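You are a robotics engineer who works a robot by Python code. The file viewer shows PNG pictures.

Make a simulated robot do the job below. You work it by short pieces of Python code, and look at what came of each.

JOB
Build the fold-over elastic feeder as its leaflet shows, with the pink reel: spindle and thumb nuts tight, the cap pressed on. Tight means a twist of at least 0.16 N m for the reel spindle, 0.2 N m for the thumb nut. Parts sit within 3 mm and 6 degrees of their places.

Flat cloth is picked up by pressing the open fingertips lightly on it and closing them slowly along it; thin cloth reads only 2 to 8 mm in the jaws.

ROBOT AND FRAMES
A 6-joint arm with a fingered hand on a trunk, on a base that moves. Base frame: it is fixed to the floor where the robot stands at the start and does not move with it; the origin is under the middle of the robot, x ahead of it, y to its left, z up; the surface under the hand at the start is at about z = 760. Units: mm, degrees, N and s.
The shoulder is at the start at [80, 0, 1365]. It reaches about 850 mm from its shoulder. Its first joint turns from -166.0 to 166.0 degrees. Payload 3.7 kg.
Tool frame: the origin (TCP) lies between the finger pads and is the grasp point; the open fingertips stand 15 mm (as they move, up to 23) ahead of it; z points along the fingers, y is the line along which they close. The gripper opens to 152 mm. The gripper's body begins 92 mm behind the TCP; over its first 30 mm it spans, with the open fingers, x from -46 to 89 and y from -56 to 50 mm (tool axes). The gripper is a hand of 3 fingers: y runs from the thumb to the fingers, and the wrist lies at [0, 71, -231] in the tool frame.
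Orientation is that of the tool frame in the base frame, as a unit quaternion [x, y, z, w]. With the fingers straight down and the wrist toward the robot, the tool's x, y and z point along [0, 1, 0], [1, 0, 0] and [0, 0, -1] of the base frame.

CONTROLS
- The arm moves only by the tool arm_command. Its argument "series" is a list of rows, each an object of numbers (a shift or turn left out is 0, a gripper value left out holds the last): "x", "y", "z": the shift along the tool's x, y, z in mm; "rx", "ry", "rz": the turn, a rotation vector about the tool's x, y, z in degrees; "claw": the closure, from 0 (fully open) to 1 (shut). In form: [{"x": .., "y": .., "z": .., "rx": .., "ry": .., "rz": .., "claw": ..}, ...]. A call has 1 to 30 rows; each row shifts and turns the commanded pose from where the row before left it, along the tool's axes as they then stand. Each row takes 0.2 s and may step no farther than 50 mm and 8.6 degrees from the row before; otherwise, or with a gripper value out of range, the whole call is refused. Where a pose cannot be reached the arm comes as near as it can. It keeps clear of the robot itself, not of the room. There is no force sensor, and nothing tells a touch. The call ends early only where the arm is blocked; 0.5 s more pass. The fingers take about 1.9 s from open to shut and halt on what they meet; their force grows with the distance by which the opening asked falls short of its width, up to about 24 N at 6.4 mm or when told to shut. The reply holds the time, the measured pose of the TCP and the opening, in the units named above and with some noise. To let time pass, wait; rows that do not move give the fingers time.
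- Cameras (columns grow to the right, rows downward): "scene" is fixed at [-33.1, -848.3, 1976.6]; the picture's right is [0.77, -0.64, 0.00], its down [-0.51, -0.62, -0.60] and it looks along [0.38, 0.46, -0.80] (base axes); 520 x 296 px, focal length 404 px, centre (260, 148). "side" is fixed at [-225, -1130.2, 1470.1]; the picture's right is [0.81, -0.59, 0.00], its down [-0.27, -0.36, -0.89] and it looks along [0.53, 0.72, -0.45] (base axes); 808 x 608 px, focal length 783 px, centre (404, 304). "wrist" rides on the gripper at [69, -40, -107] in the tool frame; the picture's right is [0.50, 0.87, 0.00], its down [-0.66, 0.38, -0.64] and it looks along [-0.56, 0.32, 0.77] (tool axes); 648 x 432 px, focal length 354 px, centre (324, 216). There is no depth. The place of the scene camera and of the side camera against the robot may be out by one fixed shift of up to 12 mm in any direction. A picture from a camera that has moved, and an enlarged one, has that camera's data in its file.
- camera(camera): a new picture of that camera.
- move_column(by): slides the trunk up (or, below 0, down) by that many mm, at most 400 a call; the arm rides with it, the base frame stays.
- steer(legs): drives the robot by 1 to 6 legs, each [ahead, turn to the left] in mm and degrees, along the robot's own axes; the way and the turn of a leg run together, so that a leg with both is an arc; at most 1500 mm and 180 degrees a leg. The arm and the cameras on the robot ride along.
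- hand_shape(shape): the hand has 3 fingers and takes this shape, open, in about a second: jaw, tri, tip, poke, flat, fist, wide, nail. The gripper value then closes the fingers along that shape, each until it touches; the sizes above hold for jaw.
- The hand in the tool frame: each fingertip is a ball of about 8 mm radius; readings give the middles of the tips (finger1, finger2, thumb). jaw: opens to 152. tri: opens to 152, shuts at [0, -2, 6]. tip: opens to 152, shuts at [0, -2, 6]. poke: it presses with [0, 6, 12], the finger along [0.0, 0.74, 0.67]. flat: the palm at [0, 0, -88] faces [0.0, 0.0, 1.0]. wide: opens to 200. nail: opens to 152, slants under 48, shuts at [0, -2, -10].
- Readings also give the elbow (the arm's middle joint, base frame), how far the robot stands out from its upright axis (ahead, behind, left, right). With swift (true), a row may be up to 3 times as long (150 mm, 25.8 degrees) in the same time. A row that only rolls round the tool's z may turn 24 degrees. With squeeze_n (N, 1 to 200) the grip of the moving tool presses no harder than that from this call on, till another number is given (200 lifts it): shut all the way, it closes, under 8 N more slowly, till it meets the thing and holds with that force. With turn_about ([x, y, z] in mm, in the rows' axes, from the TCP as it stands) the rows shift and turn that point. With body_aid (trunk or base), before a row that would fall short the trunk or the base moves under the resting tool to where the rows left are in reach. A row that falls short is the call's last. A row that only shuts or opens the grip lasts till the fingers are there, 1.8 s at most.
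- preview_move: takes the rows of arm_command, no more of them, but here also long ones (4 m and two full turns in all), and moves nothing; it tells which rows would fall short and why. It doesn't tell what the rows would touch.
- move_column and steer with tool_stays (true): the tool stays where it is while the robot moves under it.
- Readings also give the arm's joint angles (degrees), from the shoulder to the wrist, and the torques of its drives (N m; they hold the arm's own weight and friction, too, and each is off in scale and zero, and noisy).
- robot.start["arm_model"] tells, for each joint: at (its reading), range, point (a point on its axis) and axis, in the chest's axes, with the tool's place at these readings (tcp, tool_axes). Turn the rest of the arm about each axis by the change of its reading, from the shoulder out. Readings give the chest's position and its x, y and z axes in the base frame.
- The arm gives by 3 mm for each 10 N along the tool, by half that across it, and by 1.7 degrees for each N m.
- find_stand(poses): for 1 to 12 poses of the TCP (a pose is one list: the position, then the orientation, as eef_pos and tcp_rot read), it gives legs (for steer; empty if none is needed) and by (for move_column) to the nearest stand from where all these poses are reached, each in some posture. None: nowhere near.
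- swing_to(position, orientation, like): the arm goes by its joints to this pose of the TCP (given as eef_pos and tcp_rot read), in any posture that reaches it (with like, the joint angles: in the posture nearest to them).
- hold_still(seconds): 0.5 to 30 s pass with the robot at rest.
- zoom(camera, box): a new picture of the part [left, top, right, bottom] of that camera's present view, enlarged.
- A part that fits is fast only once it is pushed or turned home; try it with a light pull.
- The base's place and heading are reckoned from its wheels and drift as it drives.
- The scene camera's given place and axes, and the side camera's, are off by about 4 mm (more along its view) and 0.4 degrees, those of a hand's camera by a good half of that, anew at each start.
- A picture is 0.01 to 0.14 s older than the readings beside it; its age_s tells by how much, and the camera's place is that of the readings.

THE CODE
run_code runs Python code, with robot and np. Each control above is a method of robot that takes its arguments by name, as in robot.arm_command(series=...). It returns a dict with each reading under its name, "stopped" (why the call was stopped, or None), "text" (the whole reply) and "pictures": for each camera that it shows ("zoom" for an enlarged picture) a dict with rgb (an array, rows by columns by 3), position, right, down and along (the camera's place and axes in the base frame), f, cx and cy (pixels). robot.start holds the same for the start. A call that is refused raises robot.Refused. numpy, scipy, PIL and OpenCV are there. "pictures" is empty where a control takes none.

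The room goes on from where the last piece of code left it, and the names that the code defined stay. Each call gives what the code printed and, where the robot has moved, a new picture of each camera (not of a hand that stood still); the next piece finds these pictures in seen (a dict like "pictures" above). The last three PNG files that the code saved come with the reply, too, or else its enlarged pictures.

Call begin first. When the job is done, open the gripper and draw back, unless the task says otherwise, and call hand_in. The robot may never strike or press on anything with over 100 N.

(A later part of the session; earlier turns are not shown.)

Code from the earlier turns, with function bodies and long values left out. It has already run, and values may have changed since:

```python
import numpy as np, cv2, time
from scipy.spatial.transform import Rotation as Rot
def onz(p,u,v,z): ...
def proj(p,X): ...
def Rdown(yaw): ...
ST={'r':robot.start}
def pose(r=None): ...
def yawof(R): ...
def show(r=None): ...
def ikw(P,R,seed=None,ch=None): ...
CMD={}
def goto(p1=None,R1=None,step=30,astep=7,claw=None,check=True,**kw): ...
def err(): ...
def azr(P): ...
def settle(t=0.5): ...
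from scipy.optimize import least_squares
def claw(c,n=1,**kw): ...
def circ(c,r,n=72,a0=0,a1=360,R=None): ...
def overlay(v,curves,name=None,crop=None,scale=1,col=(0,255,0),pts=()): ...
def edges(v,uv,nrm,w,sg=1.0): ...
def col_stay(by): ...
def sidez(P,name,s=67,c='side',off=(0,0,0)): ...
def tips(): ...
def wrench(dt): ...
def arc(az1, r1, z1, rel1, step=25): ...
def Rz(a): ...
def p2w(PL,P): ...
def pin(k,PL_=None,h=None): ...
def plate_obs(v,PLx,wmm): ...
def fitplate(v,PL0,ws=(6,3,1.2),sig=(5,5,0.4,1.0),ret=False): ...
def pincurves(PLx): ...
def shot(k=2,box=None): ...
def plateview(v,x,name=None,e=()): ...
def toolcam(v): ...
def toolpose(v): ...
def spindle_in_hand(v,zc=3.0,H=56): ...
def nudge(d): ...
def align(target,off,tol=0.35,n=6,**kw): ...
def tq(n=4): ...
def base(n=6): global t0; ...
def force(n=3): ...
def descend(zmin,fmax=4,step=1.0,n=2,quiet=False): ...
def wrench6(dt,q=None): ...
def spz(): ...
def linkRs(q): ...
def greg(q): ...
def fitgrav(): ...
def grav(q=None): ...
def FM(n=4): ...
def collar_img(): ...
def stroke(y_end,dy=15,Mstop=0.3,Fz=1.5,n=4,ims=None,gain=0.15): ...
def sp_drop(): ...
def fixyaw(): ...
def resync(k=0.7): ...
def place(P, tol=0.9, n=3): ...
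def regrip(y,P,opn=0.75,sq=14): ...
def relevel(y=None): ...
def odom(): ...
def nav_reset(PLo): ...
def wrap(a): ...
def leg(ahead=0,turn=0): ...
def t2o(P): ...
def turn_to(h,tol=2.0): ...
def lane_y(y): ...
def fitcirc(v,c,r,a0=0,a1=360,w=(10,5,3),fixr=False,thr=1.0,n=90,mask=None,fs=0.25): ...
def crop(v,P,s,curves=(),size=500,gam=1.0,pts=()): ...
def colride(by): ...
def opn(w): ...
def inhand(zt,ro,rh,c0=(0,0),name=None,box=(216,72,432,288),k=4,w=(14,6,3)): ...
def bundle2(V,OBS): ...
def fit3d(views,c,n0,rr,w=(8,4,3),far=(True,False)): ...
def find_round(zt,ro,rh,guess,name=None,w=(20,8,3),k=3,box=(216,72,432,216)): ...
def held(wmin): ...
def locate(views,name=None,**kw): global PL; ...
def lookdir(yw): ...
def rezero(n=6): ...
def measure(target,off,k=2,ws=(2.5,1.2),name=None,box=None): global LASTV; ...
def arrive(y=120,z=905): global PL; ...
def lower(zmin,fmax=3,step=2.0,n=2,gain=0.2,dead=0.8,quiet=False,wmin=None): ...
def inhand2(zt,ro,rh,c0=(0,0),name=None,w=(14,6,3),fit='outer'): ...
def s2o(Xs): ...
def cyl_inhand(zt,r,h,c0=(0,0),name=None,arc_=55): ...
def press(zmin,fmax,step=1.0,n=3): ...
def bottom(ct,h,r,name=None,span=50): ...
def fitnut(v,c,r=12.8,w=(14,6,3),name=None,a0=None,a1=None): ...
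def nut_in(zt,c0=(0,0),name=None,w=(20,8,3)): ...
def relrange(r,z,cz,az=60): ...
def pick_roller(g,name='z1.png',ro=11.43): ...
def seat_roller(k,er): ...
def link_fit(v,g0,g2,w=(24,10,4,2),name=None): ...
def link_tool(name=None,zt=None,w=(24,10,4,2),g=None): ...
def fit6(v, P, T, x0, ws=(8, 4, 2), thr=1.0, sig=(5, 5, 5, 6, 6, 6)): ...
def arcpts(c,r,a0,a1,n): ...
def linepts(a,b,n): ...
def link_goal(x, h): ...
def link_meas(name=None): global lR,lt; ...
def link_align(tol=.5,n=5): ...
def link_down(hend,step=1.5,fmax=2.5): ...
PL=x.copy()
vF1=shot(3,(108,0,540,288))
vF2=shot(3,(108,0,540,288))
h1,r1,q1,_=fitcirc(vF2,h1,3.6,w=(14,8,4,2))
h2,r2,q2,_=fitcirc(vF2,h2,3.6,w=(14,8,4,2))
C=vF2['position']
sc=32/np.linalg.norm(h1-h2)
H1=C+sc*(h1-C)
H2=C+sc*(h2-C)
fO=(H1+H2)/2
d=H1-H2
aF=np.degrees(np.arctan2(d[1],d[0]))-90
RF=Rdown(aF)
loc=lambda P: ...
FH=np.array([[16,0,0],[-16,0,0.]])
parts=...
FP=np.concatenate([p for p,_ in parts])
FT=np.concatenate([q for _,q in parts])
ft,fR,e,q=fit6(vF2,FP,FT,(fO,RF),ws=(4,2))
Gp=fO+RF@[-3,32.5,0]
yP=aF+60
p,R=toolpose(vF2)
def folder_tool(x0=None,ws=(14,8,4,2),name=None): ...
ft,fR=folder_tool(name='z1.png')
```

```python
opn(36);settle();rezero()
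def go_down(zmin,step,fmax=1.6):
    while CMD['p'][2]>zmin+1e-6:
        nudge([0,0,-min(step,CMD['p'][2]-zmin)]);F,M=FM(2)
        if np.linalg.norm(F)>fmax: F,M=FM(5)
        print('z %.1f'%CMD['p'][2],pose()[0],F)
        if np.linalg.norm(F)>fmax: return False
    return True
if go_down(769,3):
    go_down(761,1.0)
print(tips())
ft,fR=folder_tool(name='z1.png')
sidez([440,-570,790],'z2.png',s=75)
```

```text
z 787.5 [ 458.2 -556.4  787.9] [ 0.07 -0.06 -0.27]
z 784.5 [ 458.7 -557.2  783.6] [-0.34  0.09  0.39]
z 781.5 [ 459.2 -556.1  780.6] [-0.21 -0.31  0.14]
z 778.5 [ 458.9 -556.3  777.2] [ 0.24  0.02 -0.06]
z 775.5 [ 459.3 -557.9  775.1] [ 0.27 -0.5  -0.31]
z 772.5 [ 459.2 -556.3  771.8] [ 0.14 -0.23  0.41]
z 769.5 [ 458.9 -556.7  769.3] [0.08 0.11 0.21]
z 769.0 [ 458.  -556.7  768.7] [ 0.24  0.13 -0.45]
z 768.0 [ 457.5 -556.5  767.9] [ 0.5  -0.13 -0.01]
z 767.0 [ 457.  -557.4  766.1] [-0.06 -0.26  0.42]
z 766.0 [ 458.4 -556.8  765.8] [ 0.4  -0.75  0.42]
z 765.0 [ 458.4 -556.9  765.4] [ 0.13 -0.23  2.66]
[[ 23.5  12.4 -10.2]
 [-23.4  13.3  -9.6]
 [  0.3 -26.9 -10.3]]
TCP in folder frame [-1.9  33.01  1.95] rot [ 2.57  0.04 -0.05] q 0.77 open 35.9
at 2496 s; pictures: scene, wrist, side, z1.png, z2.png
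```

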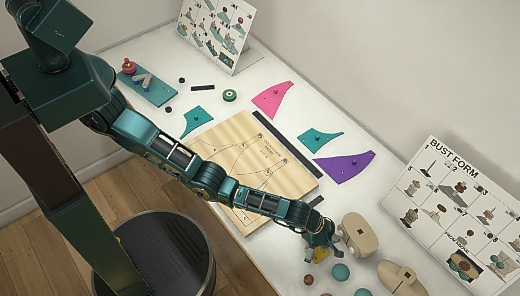

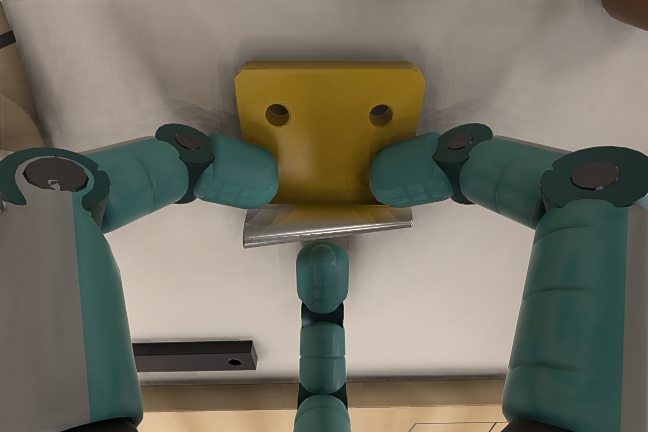

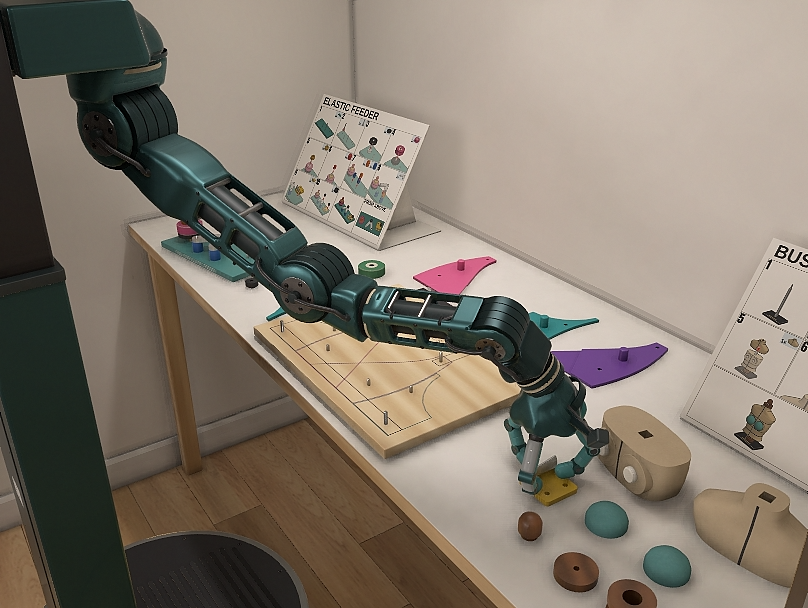

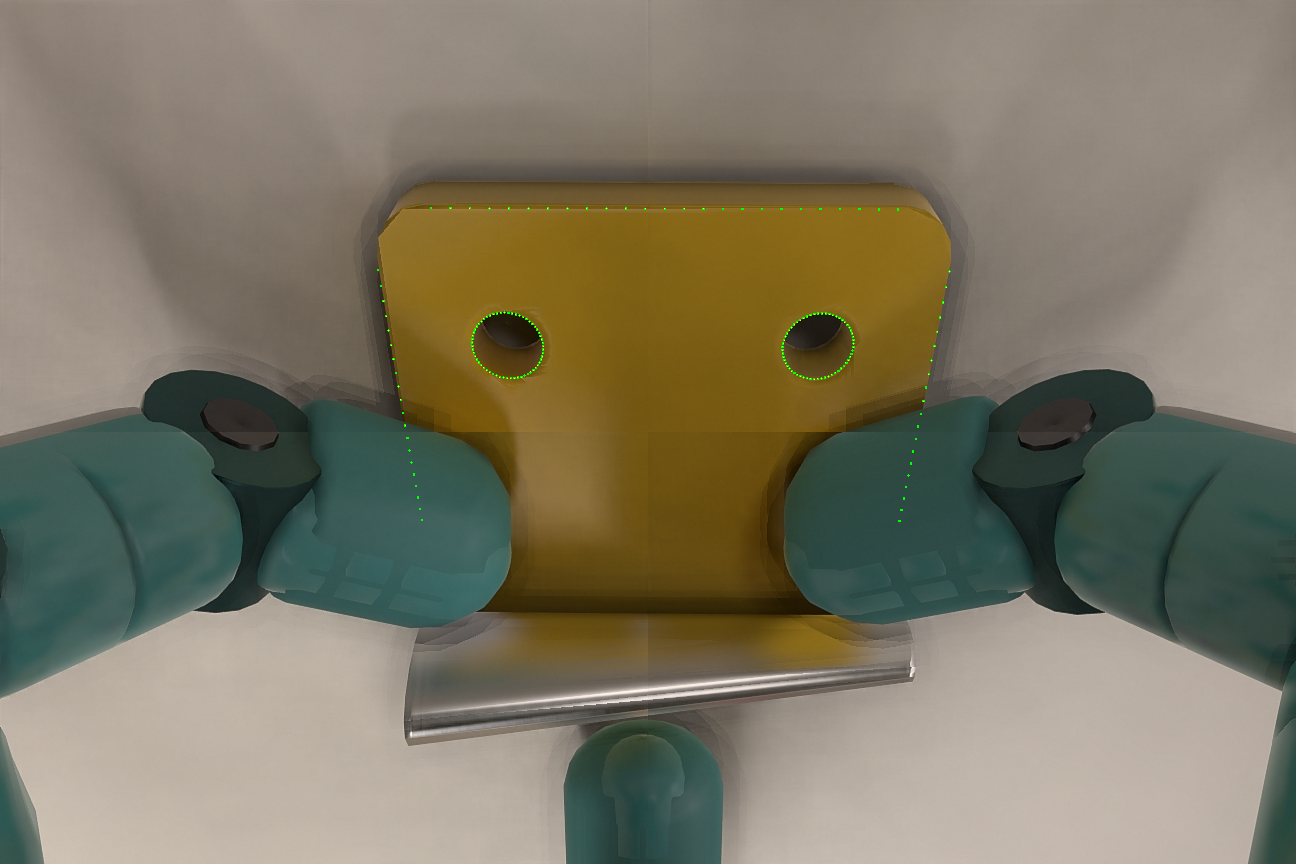

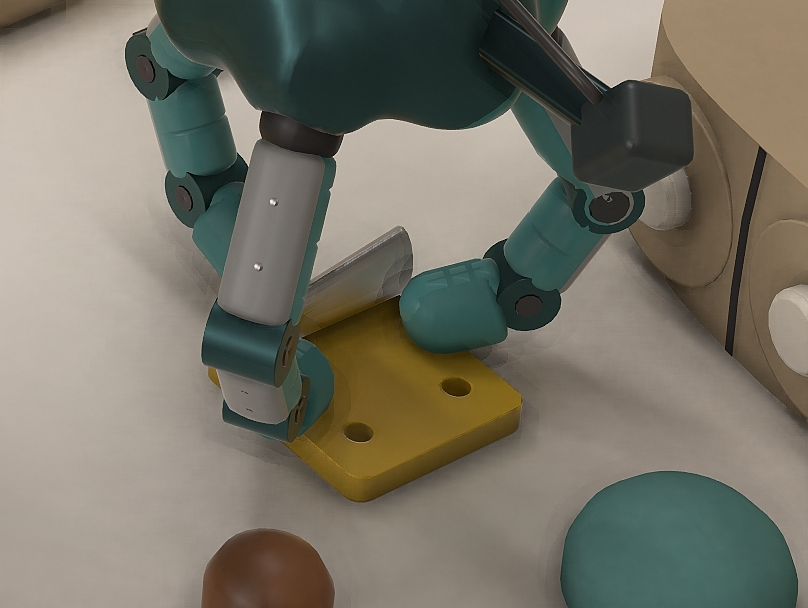

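```python
vv=shot(3,(108,0,540,288));t=toolcam(vv);p,R=toolpose(vv)
R0=Rdown(60).T@Rdown(0)
Hp=np.concatenate([arcpts(h,3.65,0,354,60)[0] for h in FH]);Ht=np.concatenate([arcpts(h,3.65,0,354,60)[1] for h in FH])
ft,fR,e,q=fit6(t,Hp,Ht,(ft,R.T@RF),ws=(5,3,2),sig=(5,5,5,.01,.01,3));print(-fR.T@ft,q)
def backproj(t,uv,ft,fR,axis,val):
    C=fR.T@(t['position']-ft);Q=fR.T@(onz(t,*uv,0)-ft);d=Q-C;return C+d*(val-C[axis])/d[axis]
def trace(uv0,uv1,n,axis,val,w=4):
    uv=np.linspace(uv0,uv1,n).astype(float);d=np.array(uv1,float)-uv0;nr=np.tile(np.array([d[1],-d[0]])/np.linalg.norm(d),(n,1))
    e,s_=edges(t,uv,nr,w);Q=np.array([backproj(t,u,ft,fR,axis,val) for u in e]);m=Q.mean(0);u_=np.linalg.svd(Q-m)[2][0]
    Q2=m+np.outer((Q-m)@u_,u_);print(Q2[0],Q2[-1],np.abs(Q-Q2).max());return Q2,np.tile(u_,(n,1))
parts=[(Hp,Ht),trace((430,209),(880,209),25,2,0,3),trace((382,270),(398,385),14,2,0),trace((949,270),(928,385),14,2,0),trace((420,743),(560,726),14,1,37.5),trace((730,704),(900,683),14,1,37.5),trace((520,612),(790,614),14,2,-3)]
FP=np.concatenate([p for p,_ in parts]);FT=np.concatenate([q for _,q in parts])
ft,fR=folder_tool((ft,fR),ws=(4,2))
nudge([0,0,1.4]);settle()
claw(1.0,squeeze_n=5);settle();print(tips())
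claw(1.0,squeeze_n=11);settle();print(tips())
ft,fR=folder_tool((ft,fR),ws=(24,14,8,4,2))
goto(CMD['p']+[0,0,12],step=3,check=False);settle()
ft,fR=folder_tool((ft,fR),ws=(14,8,4,2),name='z1.png');print(tips())
sidez([440,-570,790],'z2.png',s=75)
```

```text
[-1.71 32.83  3.71] 0.8333333333333334
[-22.29 -13.64   0.  ] [ 20.35 -13.98   0.  ] 0.042050430390158766
[-27.82  -7.86   0.  ] [-28.04   4.36  -0.  ] 0.18741202458494044
[28.03 -8.18  0.  ] [28.05  4.02  0.  ] 0.03138349113073957
[-26.6   37.5  -20.34] [-11.27  37.5  -17.42] 0.08164215458443635
[  8.26  37.5  -13.35] [ 28.69  37.5  -10.1 ] 0.4901778487323174
[-16.71  32.45  -3.  ] [15.86 32.66 -3.  ] 0.07117045462528182
TCP in folder frame [-1.48 32.85  4.18] rot [-0.26 -0.38  0.34] q 0.84 open 36.0
[[ 14.9   9.5  -9.7]
 [-17.6  10.4  -9.2]
 [ -0.1 -14.5 -10.5]]
[[  8.8   5.1 -12.4]
 [-14.    8.2 -11.2]
 [  0.   -8.8 -11.7]]
TCP in folder frame [-4.66 31.19  5.54] rot [-7.97  3.56 -3.09] q 0.33 open 10.1
TCP in folder frame [-4.35 29.58  7.99] rot [-18.61  -0.91  -2.49] q 0.29 open 9.6
[[  9.3   4.9 -12. ]
 [-14.    8.2 -11.2]
 [  0.   -8.8 -11.7]]
at 2503 s; pictures: scene, wrist, side, z1.png, z2.png
```

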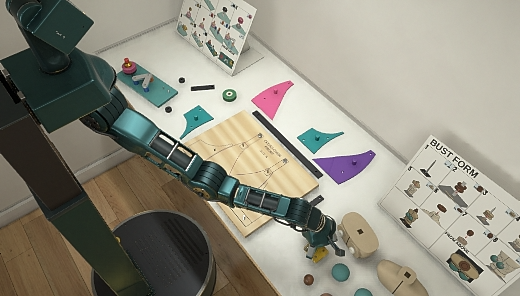

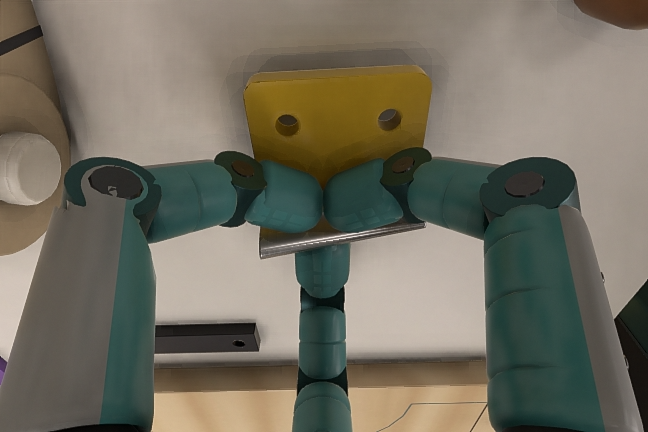

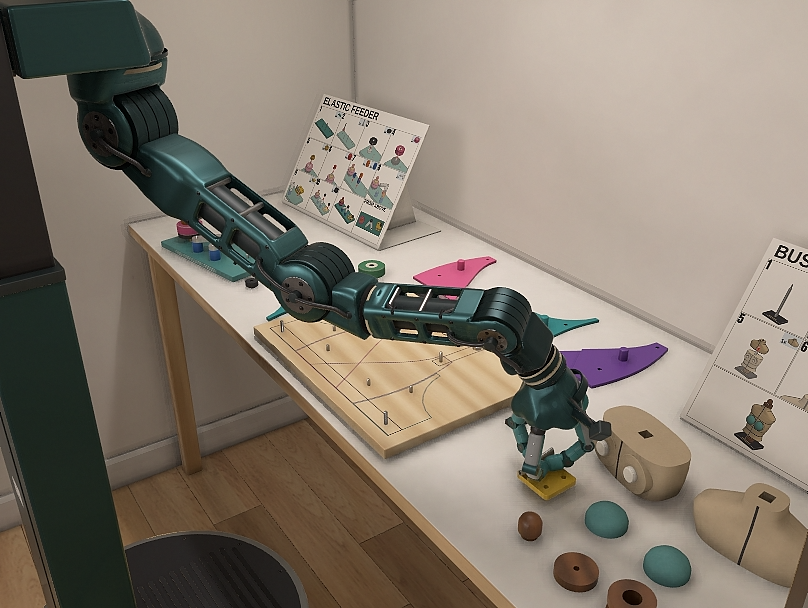

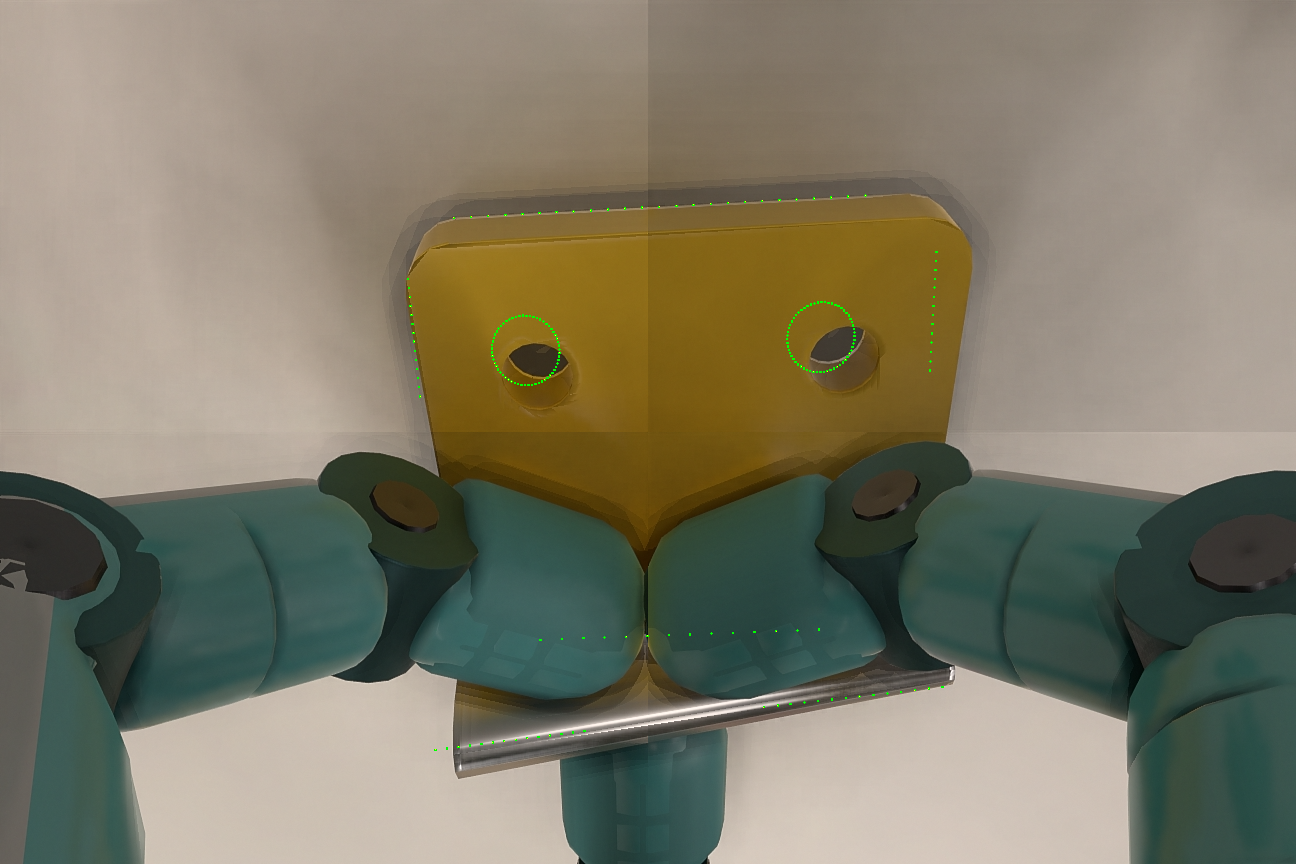

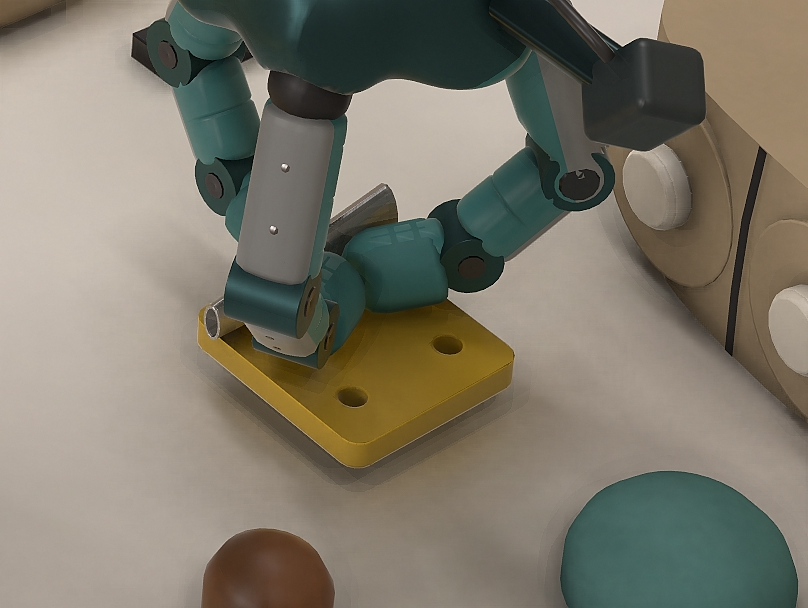

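```python
FP=np.concatenate([p for p,_ in parts[:6]]);FT=np.concatenate([q for _,q in parts[:6]])
t=toolcam(shot(3,(108,0,540,288)))
uvs=np.array([[843,360],[538,376],[460,777],[954,682]]);Pm=np.array([[16,0,0],[-16,0,0],[-28,37.5,-20.6],[30,37.5,-9.8]])
so=least_squares(lambda x:np.r_[((proj(t,Pm@(Rot.from_rotvec(np.radians(x[3:])).as_matrix()@R0).T+x[:3])-uvs)*np.array([1,1,.3,.3])[:,None]).ravel(),x[3:5]/5],np.r_[-R0@[-3,30,4],0,0,0]);print(so.x,so.fun)
ft,fR=so.x[:3],Rot.from_rotvec(np.radians(so.x[3:])).as_matrix()@R0
ft,fR=folder_tool((ft,fR),ws=(8,4,2))
for i in range(3):
    settle(5);ft,fR=folder_tool((ft,fR),ws=(4,2),name='z1.png')
```

```text
[ 28.79 -11.08  -3.3    1.03  -2.06  -2.69] [ 0.18 -0.53  0.07  0.51 -0.32 -0.42 -0.62  0.52  0.21 -0.41]
TCP in folder frame [-5.89 30.46  4.84] rot [-1.08 -2.58 -2.42] q 0.71 open 9.6
TCP in folder frame [-5.95 30.58  5.23] rot [-0.57 -2.64 -2.48] q 0.67 open 10.2
TCP in folder frame [-5.84 30.59  5.2 ] rot [-0.89 -3.09 -2.72] q 0.75 open 10.1
TCP in folder frame [-5.83 30.64  5.29] rot [-0.67 -3.   -2.75] q 0.74 open 10.1
at 2521 s; pictures: scene, wrist, side, z1.png
```

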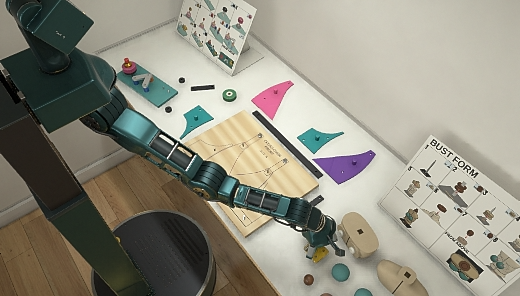

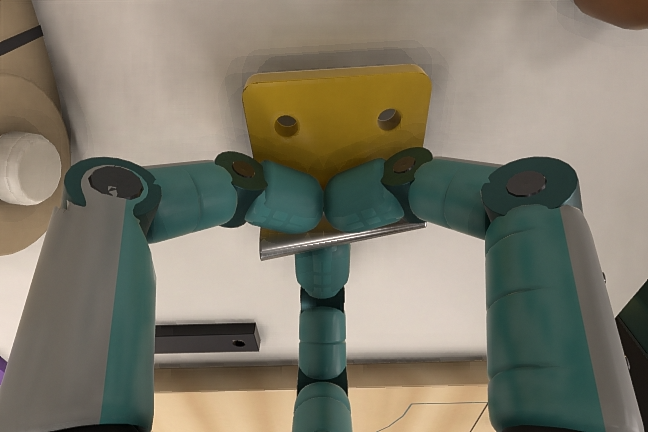

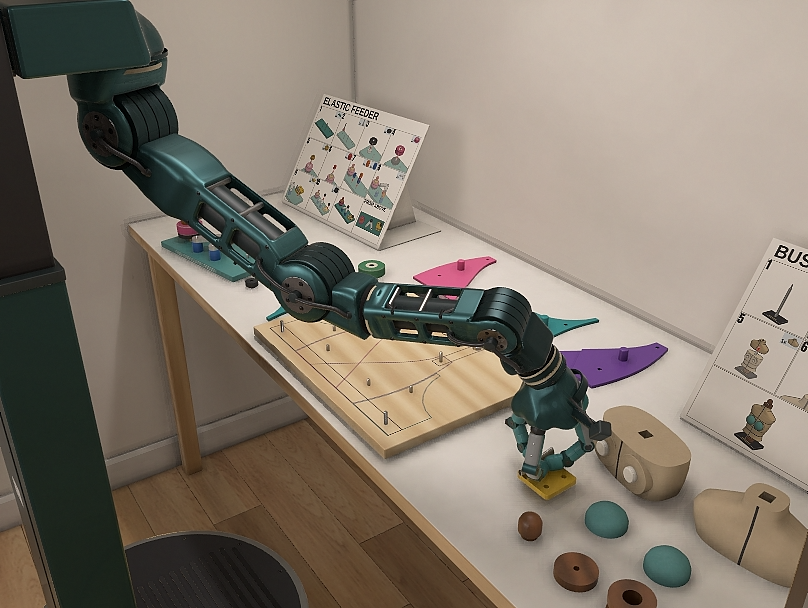

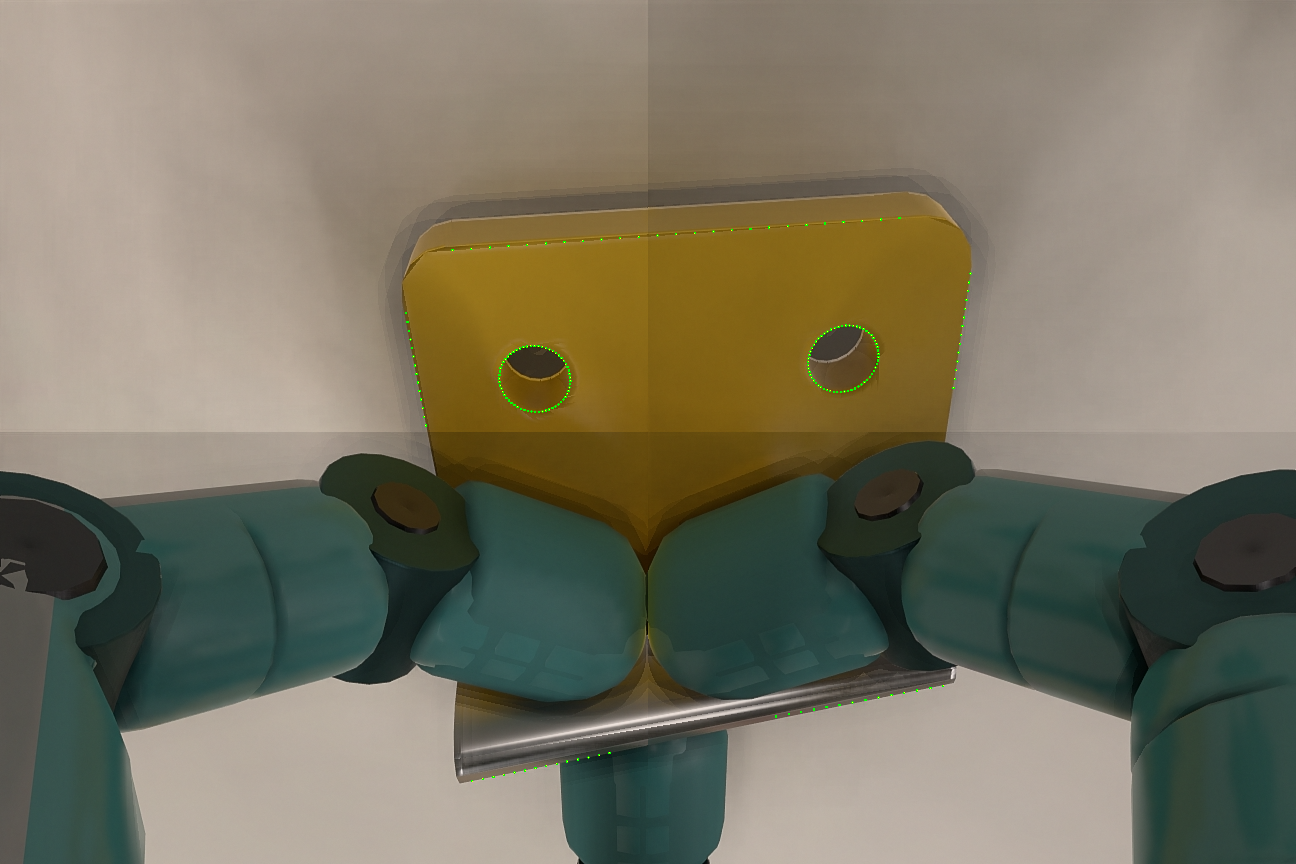

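```python
for d in ([-16,0,0],[0,16,0],[16,-16,0],[-16,16,0]): goto(CMD['p']+d,step=8,check=False)
ft,fR=folder_tool((ft,fR),ws=(8,4,2))
goto(CMD['p']+[-10,20,45],step=6,check=False)
ft,fR=folder_tool((ft,fR),ws=(8,4,2))
a0,r0=azr(CMD['p']);print(a0,r0,CMD['p'])
arc(a0,520,840,yawof(CMD['R'])-a0-360,step=8)
ft,fR=folder_tool((ft,fR),ws=(8,4,2))
col_stay(90);resync(1)
ft,fR=folder_tool((ft,fR),ws=(8,4,2),name='z1.png');show()
```

```text
TCP in folder frame [-5.75 30.57  5.49] rot [-1.14 -2.96 -2.83] q 0.71 open 10.6
TCP in folder frame [-5.71 30.64  5.44] rot [-0.8  -3.06 -2.81] q 0.68 open 10.3
-61.10526623719583 571.818523643571 [ 432.38 -520.22  823.4 ]
TCP in folder frame [-5.77 30.64  5.45] rot [-0.89 -3.06 -2.97] q 0.71 open 10.4
col [75.5, -18.2, 1279.0] (array([ 0.36, -1.34, -0.5 ]), array([-0.36, -0.05, -0.08]))
TCP in folder frame [-5.67 30.73  5.48] rot [-0.63 -3.28 -3.  ] q 0.74 open 10.4
t 2533.1 p [ 407.7 -476.3  839.9] yaw 144.0 z [  0.1  -0.4 -57.3] open 10.4 q [63.4, 30.1, 0.0, 82.5, 18.5, -76.7, 152.6] base [75.4, -18.9, -1.4] chest [75.5, -18.2, 1279.0]
at 2533 s; pictures: scene, wrist, side, z1.png
```

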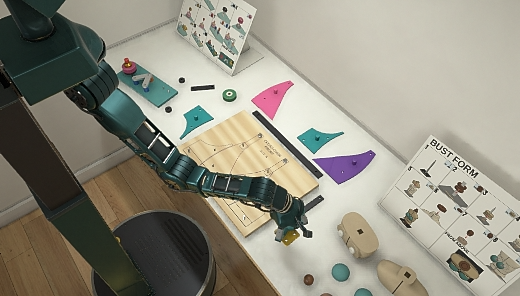

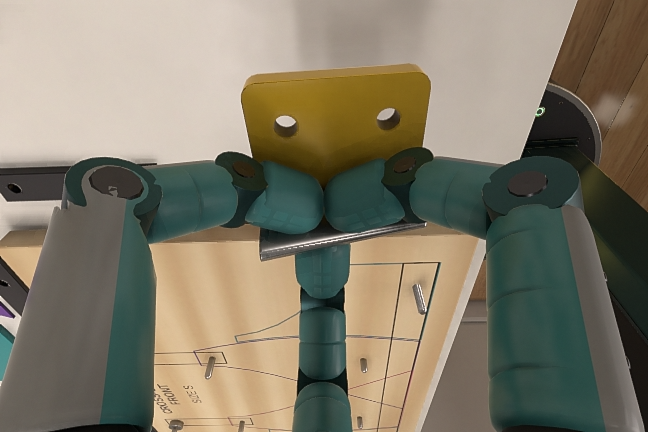

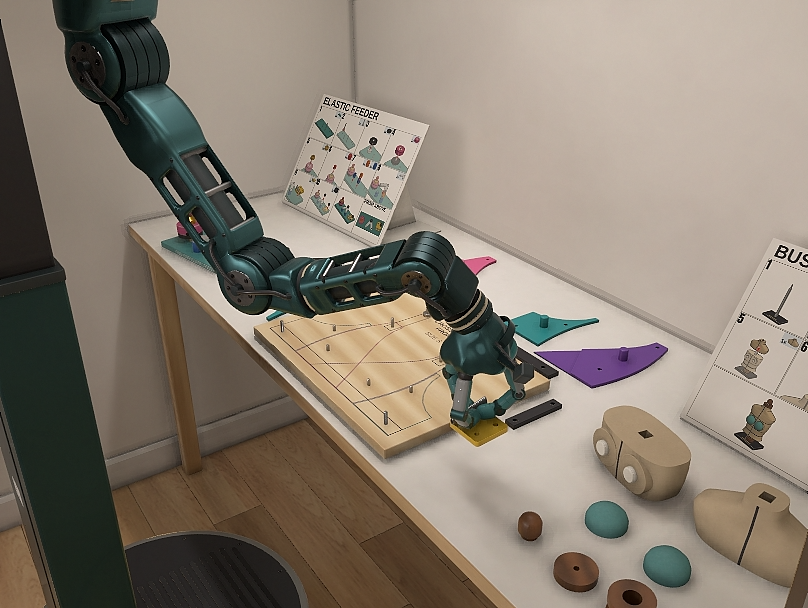

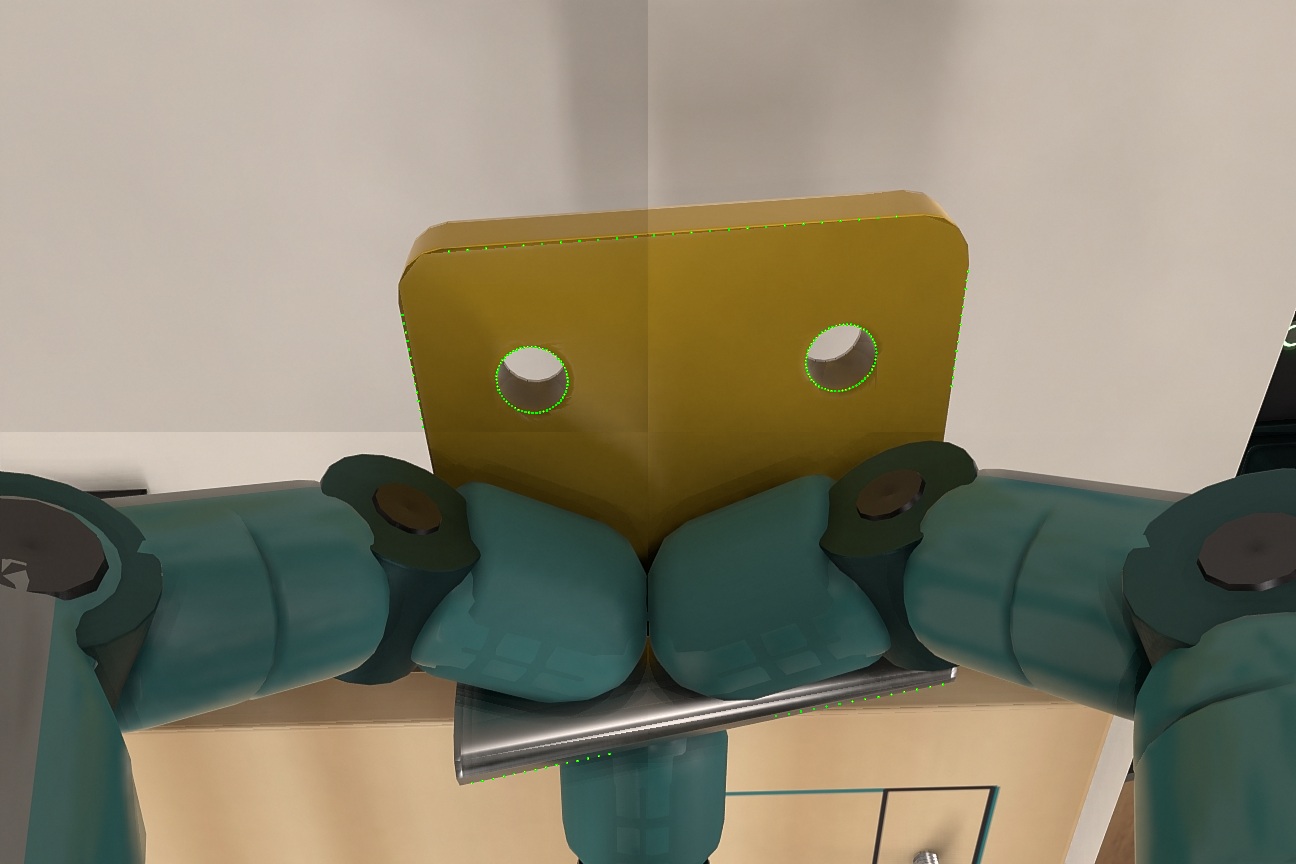

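```python
def folder_goal(x,h):
    Rt=Rdown(x[3]+270)@fR.T;return p2w(x,[100,26,h])-Rt@ft,Rt
Pg,Rg=folder_goal(PL,16.6+8+30);a,r_=azr(Pg);print(Pg,yawof(Rg),a,r_,(yawof(Rg)-a)%360)
for hh in (55,8): print(ikw(*folder_goal(PL,hh)))
a0,r0=azr(CMD['p'])
arc(-20,480,840,-157,step=14);held(7)
ft,fR=folder_tool((ft,fR),ws=(8,4,2))
arc(25,460,840,-158,step=14);held(7)
ft,fR=folder_tool((ft,fR),ws=(8,4,2))
goto(np.r_[Pg[:2],840],yawof(Rg),step=12,astep=3);held(7)
ft,fR=folder_tool((ft,fR),ws=(8,4,2))
Pg,Rg=folder_goal(PL,16.6+8+25)
goto(Pg,Rg,step=5,astep=2,check=False);settle();show();print(err())
vv=shot(2);x,cnt,e=fitplate(vv,PL,ws=(8,4,1.5),ret=True,sig=(3,3,1.2,0.5));print(x,cnt)
plateview(vv,x,'z1.png',e)
```

```text
[460.67 323.1  827.12] -114.64209237065423 48.362051529762184 459.34183862729583 196.9958560995836
(array([-48.47,  20.2 ,   0.  ,  97.32,   9.48, -81.09, 162.43]), np.float64(5.3523920297985865e-05))
(array([-48.47,  18.11,   0.  ,  90.03,   9.87, -71.83, 160.81]), np.float64(0.044579709614303596))
TCP in folder frame [-5.5  30.83  5.72] rot [-0.94 -3.55 -2.91] q 0.72 open 10.4
TCP in folder frame [-5.45 30.8   5.35] rot [-0.23 -3.89 -3.12] q 0.78 open 10.4
TCP in folder frame [-5.46 30.73  5.37] rot [-0.41 -3.67 -3.32] q 0.80 open 10.2
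t 2554.2 p [460.  324.3 821.7] yaw -114.9 z [  0.9  -3.6 -57.2] open 10.2 q [-48.6, 20.1, 0.0, 96.3, 9.1, -80.3, 162.7] base [75.4, -18.9, -1.4] chest [75.5, -17.8, 1279.0]
(array([-0.71,  1.41, -0.53]), array([ 0.01, -0.01,  0.06]))
[451.19 417.58 778.02 -81.77] {(0, -1): 11, (1, 0): 15}
at 2555 s; pictures: scene, wrist, side, z1.png
```

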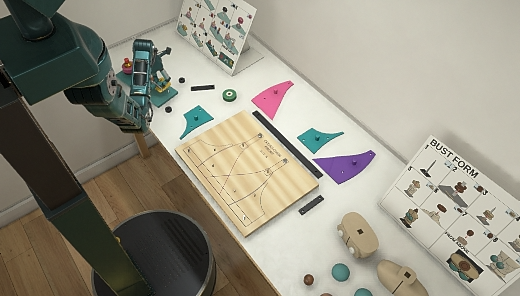

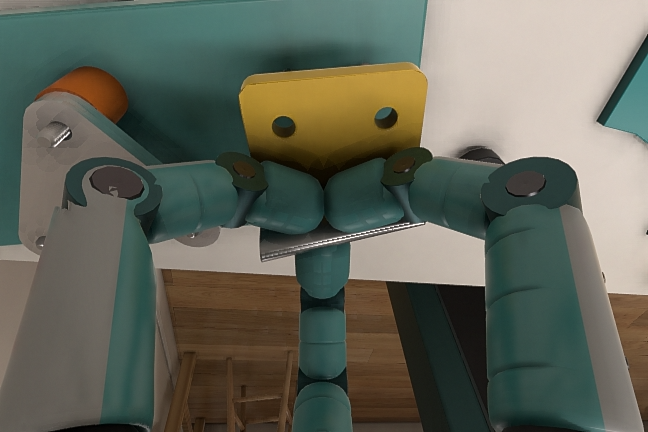

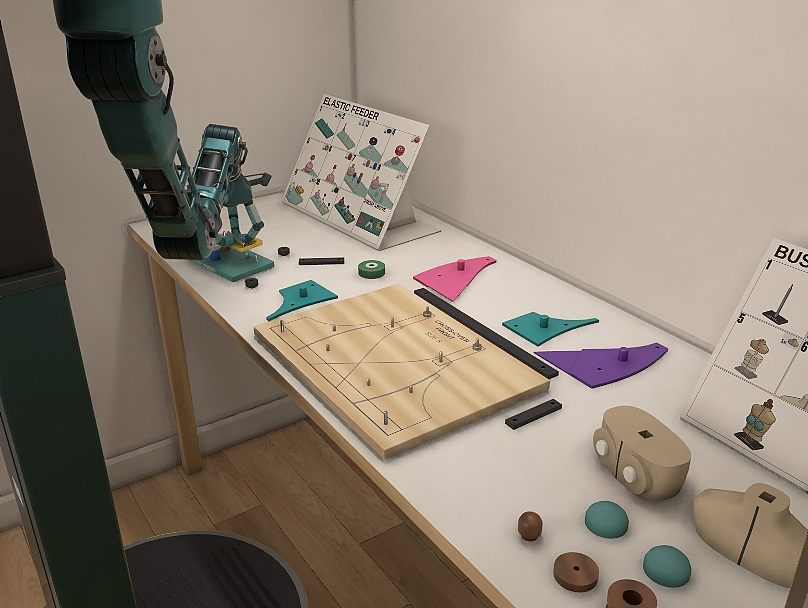

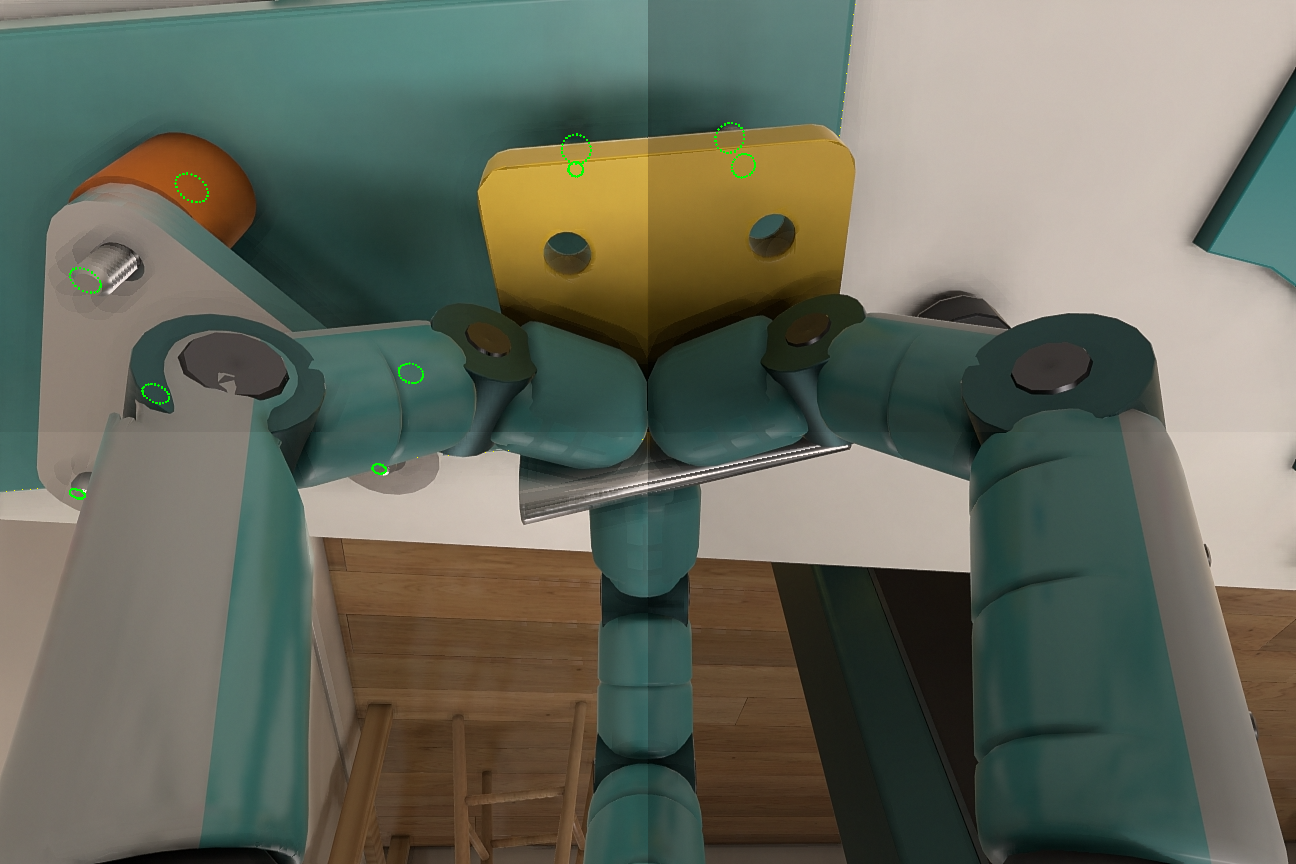

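```python
def folder_meas(name=None):
    global ft,fR
    vv=shot(3,(0,0,648,288));x,cnt,e=fitplate(vv,PL,ws=(7,3.5,1.6),ret=True,sig=(1.5,1.5,0.8,0.15));t=toolcam(vv)
    ft,fR,e2,q=fit6(t,FP,FT,(ft,fR),ws=(6,3,2))
    p,R=toolpose(vv);H=(FH+[0,0,8])@fR.T+ft;H=H@R.T+p
    Pn=np.array([pin(k,x) for k in ('F2','F1')]);D=Pn-H
    a=H[:,:2]-H[:,:2].mean(0);b=Pn[:,:2]-Pn[:,:2].mean(0);dy=np.degrees(np.arctan2(np.sum(a[:,0]*b[:,1]-a[:,1]*b[:,0]),np.sum(a*b)))
    print('pin-hole',D.round(2).tolist(),'dyaw %.2f'%dy,'h',H[:,2]-x[2],'tilt',np.degrees((R@fR)[:2,2]),'q %.2f'%q,x,cnt)
    if name: overlay(vv,pincurves(x)+[(FP@fR.T+ft)@R.T+p],pts=e).resize((1458,648)).save(name)
    return D,dy,H,p
D,dy,H,p=folder_meas()
goto(CMD['p']+np.r_[D.mean(0)[:2],D[0,2]+4],step=4,check=False)
for i in range(4):
    D,dy,H,p=folder_meas('z1.png')
    if np.abs(D[:,:2]).max()<.55: break
    m=H.mean(0);d=D.mean(0)*[1,1,0]+(Rz(dy)@(p-m)-(p-m))
    goto(CMD['p']+.8*d,Rz(.8*dy)@CMD['R'],step=5,check=False)
sidez([425,320,800],'z2.png',s=35)
```

```text
pin-hole [[0.59, -0.91, -23.41], [0.65, -0.9, -28.75]] dyaw -0.11 h [40.01 40.45] tilt [-0.56  0.7 ] q 0.84 [451.26 417.55 778.01 -81.64] {(0, -1): 11, (1, 0): 14}
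pin-hole [[0.17, 0.83, -2.44], [-0.08, 0.81, -8.09]] dyaw 0.46 h [19.04 19.79] tilt [0.53 1.43] q 0.86 [451.19 418.08 777.96 -81.64] {(0, -1): 24, (1, 0): 33}
pin-hole [[-0.69, -0.25, -3.87], [-0.62, -0.23, -9.52]] dyaw -0.12 h [20.47 21.22] tilt [0.6  1.44] q 0.88 [451.38 416.93 778.08 -81.62] {(0, -1): 23, (1, 0): 33}
pin-hole [[-0.11, 0.31, -4.64], [-0.12, 0.32, -10.35]] dyaw 0.00 h [21.24 22.05] tilt [0.55 1.54] q 0.87 [451.53 417.46 777.96 -81.6 ] {(0, -1): 21, (1, 0): 32}
at 2560 s; pictures: scene, wrist, side, z1.png, z2.png
```

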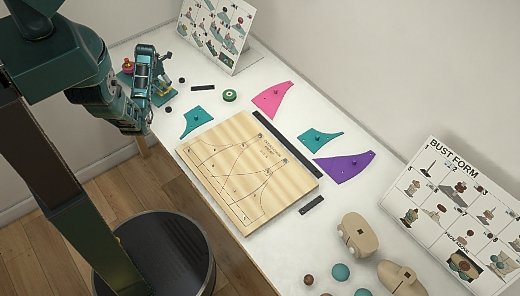

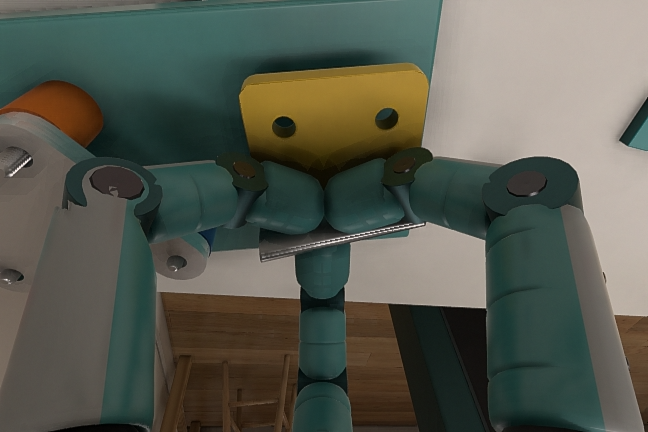

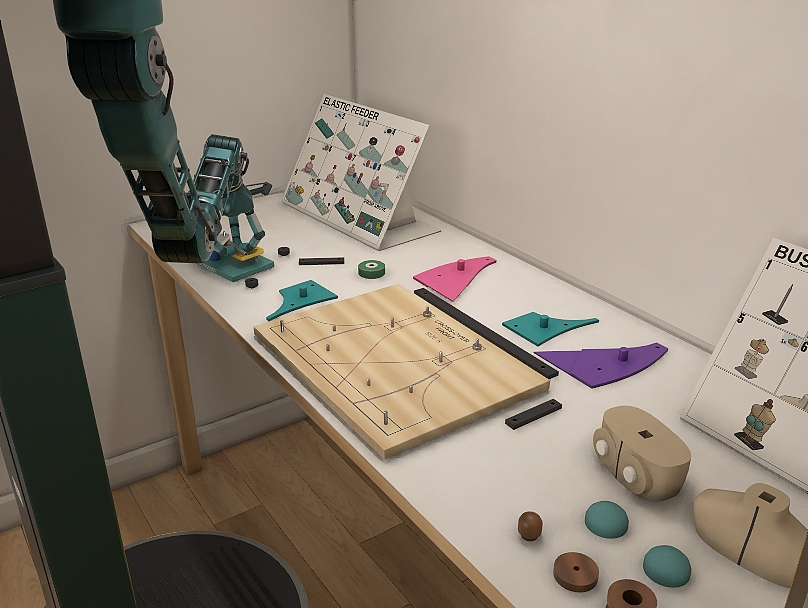

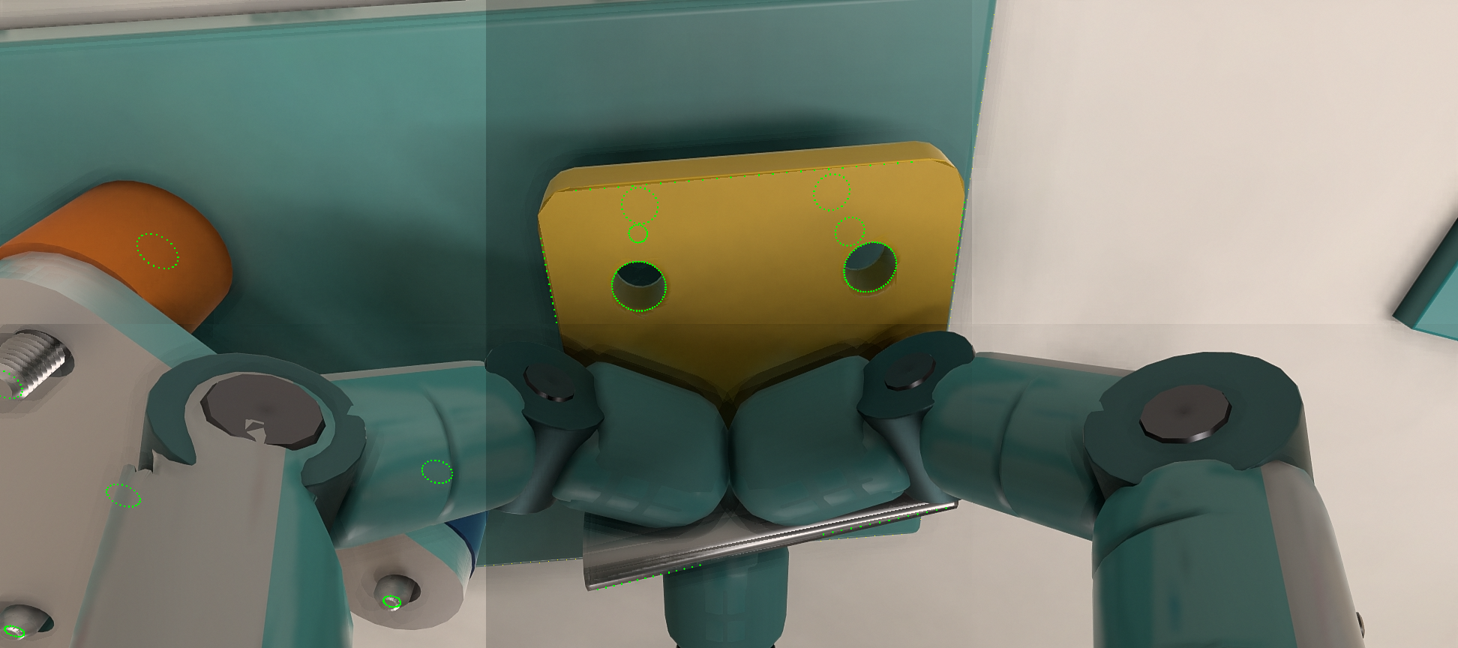

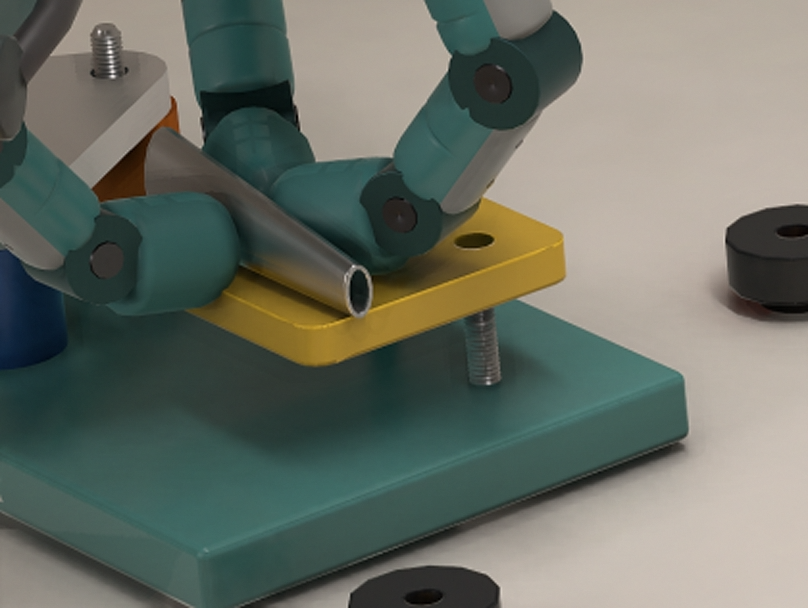

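```python
rezero()
def folder_down(hend,step=1.5,fmax=2.0):
    for i in range(30):
        D,dy,H,p=folder_meas();F,M=FM(2);print('   F',F,ST['r']['opening']);held(6)
        h=H[:,2].mean()-778
        if F[2]>fmax:
            F,M=FM(4)
            if F[2]>fmax*.8: print('stop',F);break
        if h<hend: break
        d=np.clip(0.5*D.mean(0)[:2]+0.15*F[:2]*(np.linalg.norm(F[:2])>1),-.6,.6)
        nudge(np.r_[d,-step])
folder_down(7)
folder_meas('z1.png')
sidez([425,320,800],'z2.png',s=35)
```

```text
pin-hole [[-0.2, 0.3, -4.75], [-0.19, 0.31, -10.45]] dyaw -0.02 h [21.35 22.15] tilt [0.57 1.54] q 0.87 [451.52 417.5  777.96 -81.6 ] {(0, -1): 21, (1, 0): 32}
   F [-0.74 -0.57  0.38] 10.2
pin-hole [[1.11, -0.02, -2.68], [1.16, -0.01, -8.38]] dyaw -0.08 h [19.28 20.08] tilt [0.53 1.53] q 0.87 [451.28 418.05 777.94 -81.56] {(0, -1): 19, (1, 0): 33}
   F [-0.44  0.35  0.09] 10.2
pin-hole [[-0.06, 0.37, -1.84], [0.01, 0.39, -7.48]] dyaw -0.13 h [18.44 19.18] tilt [0.5  1.42] q 0.88 [451.09 417.16 778.12 -81.61] {(0, -1): 24, (1, 0): 34}
   F [-0.64 -0.23  0.3 ] 10.2
pin-hole [[1.37, 0.02, 1.16], [1.42, 0.04, -4.48]] dyaw -0.10 h [15.44 16.18] tilt [0.45 1.41] q 0.87 [452.15 417.24 777.82 -81.6 ] {(0, -1): 22, (1, 0): 35}
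   F [ 0.04 -0.33 -0.05] 10.2
pin-hole [[-1.26, -0.93, 0.98], [-1.19, -0.91, -4.58]] dyaw -0.13 h [15.62 16.28] tilt [0.38 1.25] q 0.90 [451.07 416.72 778.19 -81.6 ] {(0, -1): 25, (1, 0): 34}
   F [-0.23 -0.7  -0.26] 10.2
pin-hole [[0.07, 0.36, 3.52], [0.13, 0.38, -2.04]] dyaw -0.11 h [13.08 13.74] tilt [0.27 1.24] q 0.89 [451.06 417.88 778.02 -81.63] {(0, -1): 25, (1, 0): 36}
   F [-0.08 -1.18  0.33] 10.4
pin-hole [[1.03, 0.64, 6.2], [1.02, 0.65, 0.5]] dyaw 0.01 h [10.4 11.2] tilt [-0.34  1.41] q 0.90 [452.16 417.48 777.78 -81.55] {(0, -1): 26, (1, 0): 37}
   F [-0.71 -0.48  1.23] 10.3
pin-hole [[-0.86, 0.34, 7.12], [-0.71, 0.37, 1.78]] dyaw -0.27 h [9.48 9.92] tilt [0.79 0.91] q 0.76 [451.21 417.03 778.11 -81.58] {(0, -1): 23, (1, 0): 37}
   F [ 0.03 -0.76  0.65] 10.3
pin-hole [[-1.3, 0.12, 7.76], [-1.03, 0.16, 2.75]] dyaw -0.49 h [8.84 8.95] tilt [1.94 0.49] q 0.74 [450.77 417.14 778.23 -81.55] {(0, -1): 27, (1, 0): 38}
   F [-0.02  0.2  -0.3 ] 10.0
pin-hole [[-0.65, 0.42, 8.98], [-0.27, 0.48, 3.92]] dyaw -0.69 h [7.62 7.78] tilt [2.28 0.66] q 0.72 [450.75 417.92 778.11 -81.51] {(0, -1): 27, (1, 0): 38}
   F [-0.55  0.13  0.63] 9.9
pin-hole [[-0.35, 0.5, 10.58], [-0.13, 0.54, 5.31]] dyaw -0.40 h [6.02 6.39] tilt [2.98 1.14] q 0.66 [451.48 417.03 778.04 -81.55] {(0, -1): 25, (1, 0): 39}
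   F [-0.15 -0.25 -0.16] 9.9
pin-hole [[-0.44, 0.53, 10.8], [-0.25, 0.56, 5.57]] dyaw -0.35 h [5.8  6.13] tilt [3.08 1.07] q 0.67 [451.45 417.1  778.03 -81.58] {(0, -1): 25, (1, 0): 38}
at 2587 s; pictures: scene, wrist, side, z1.png, z2.png
```

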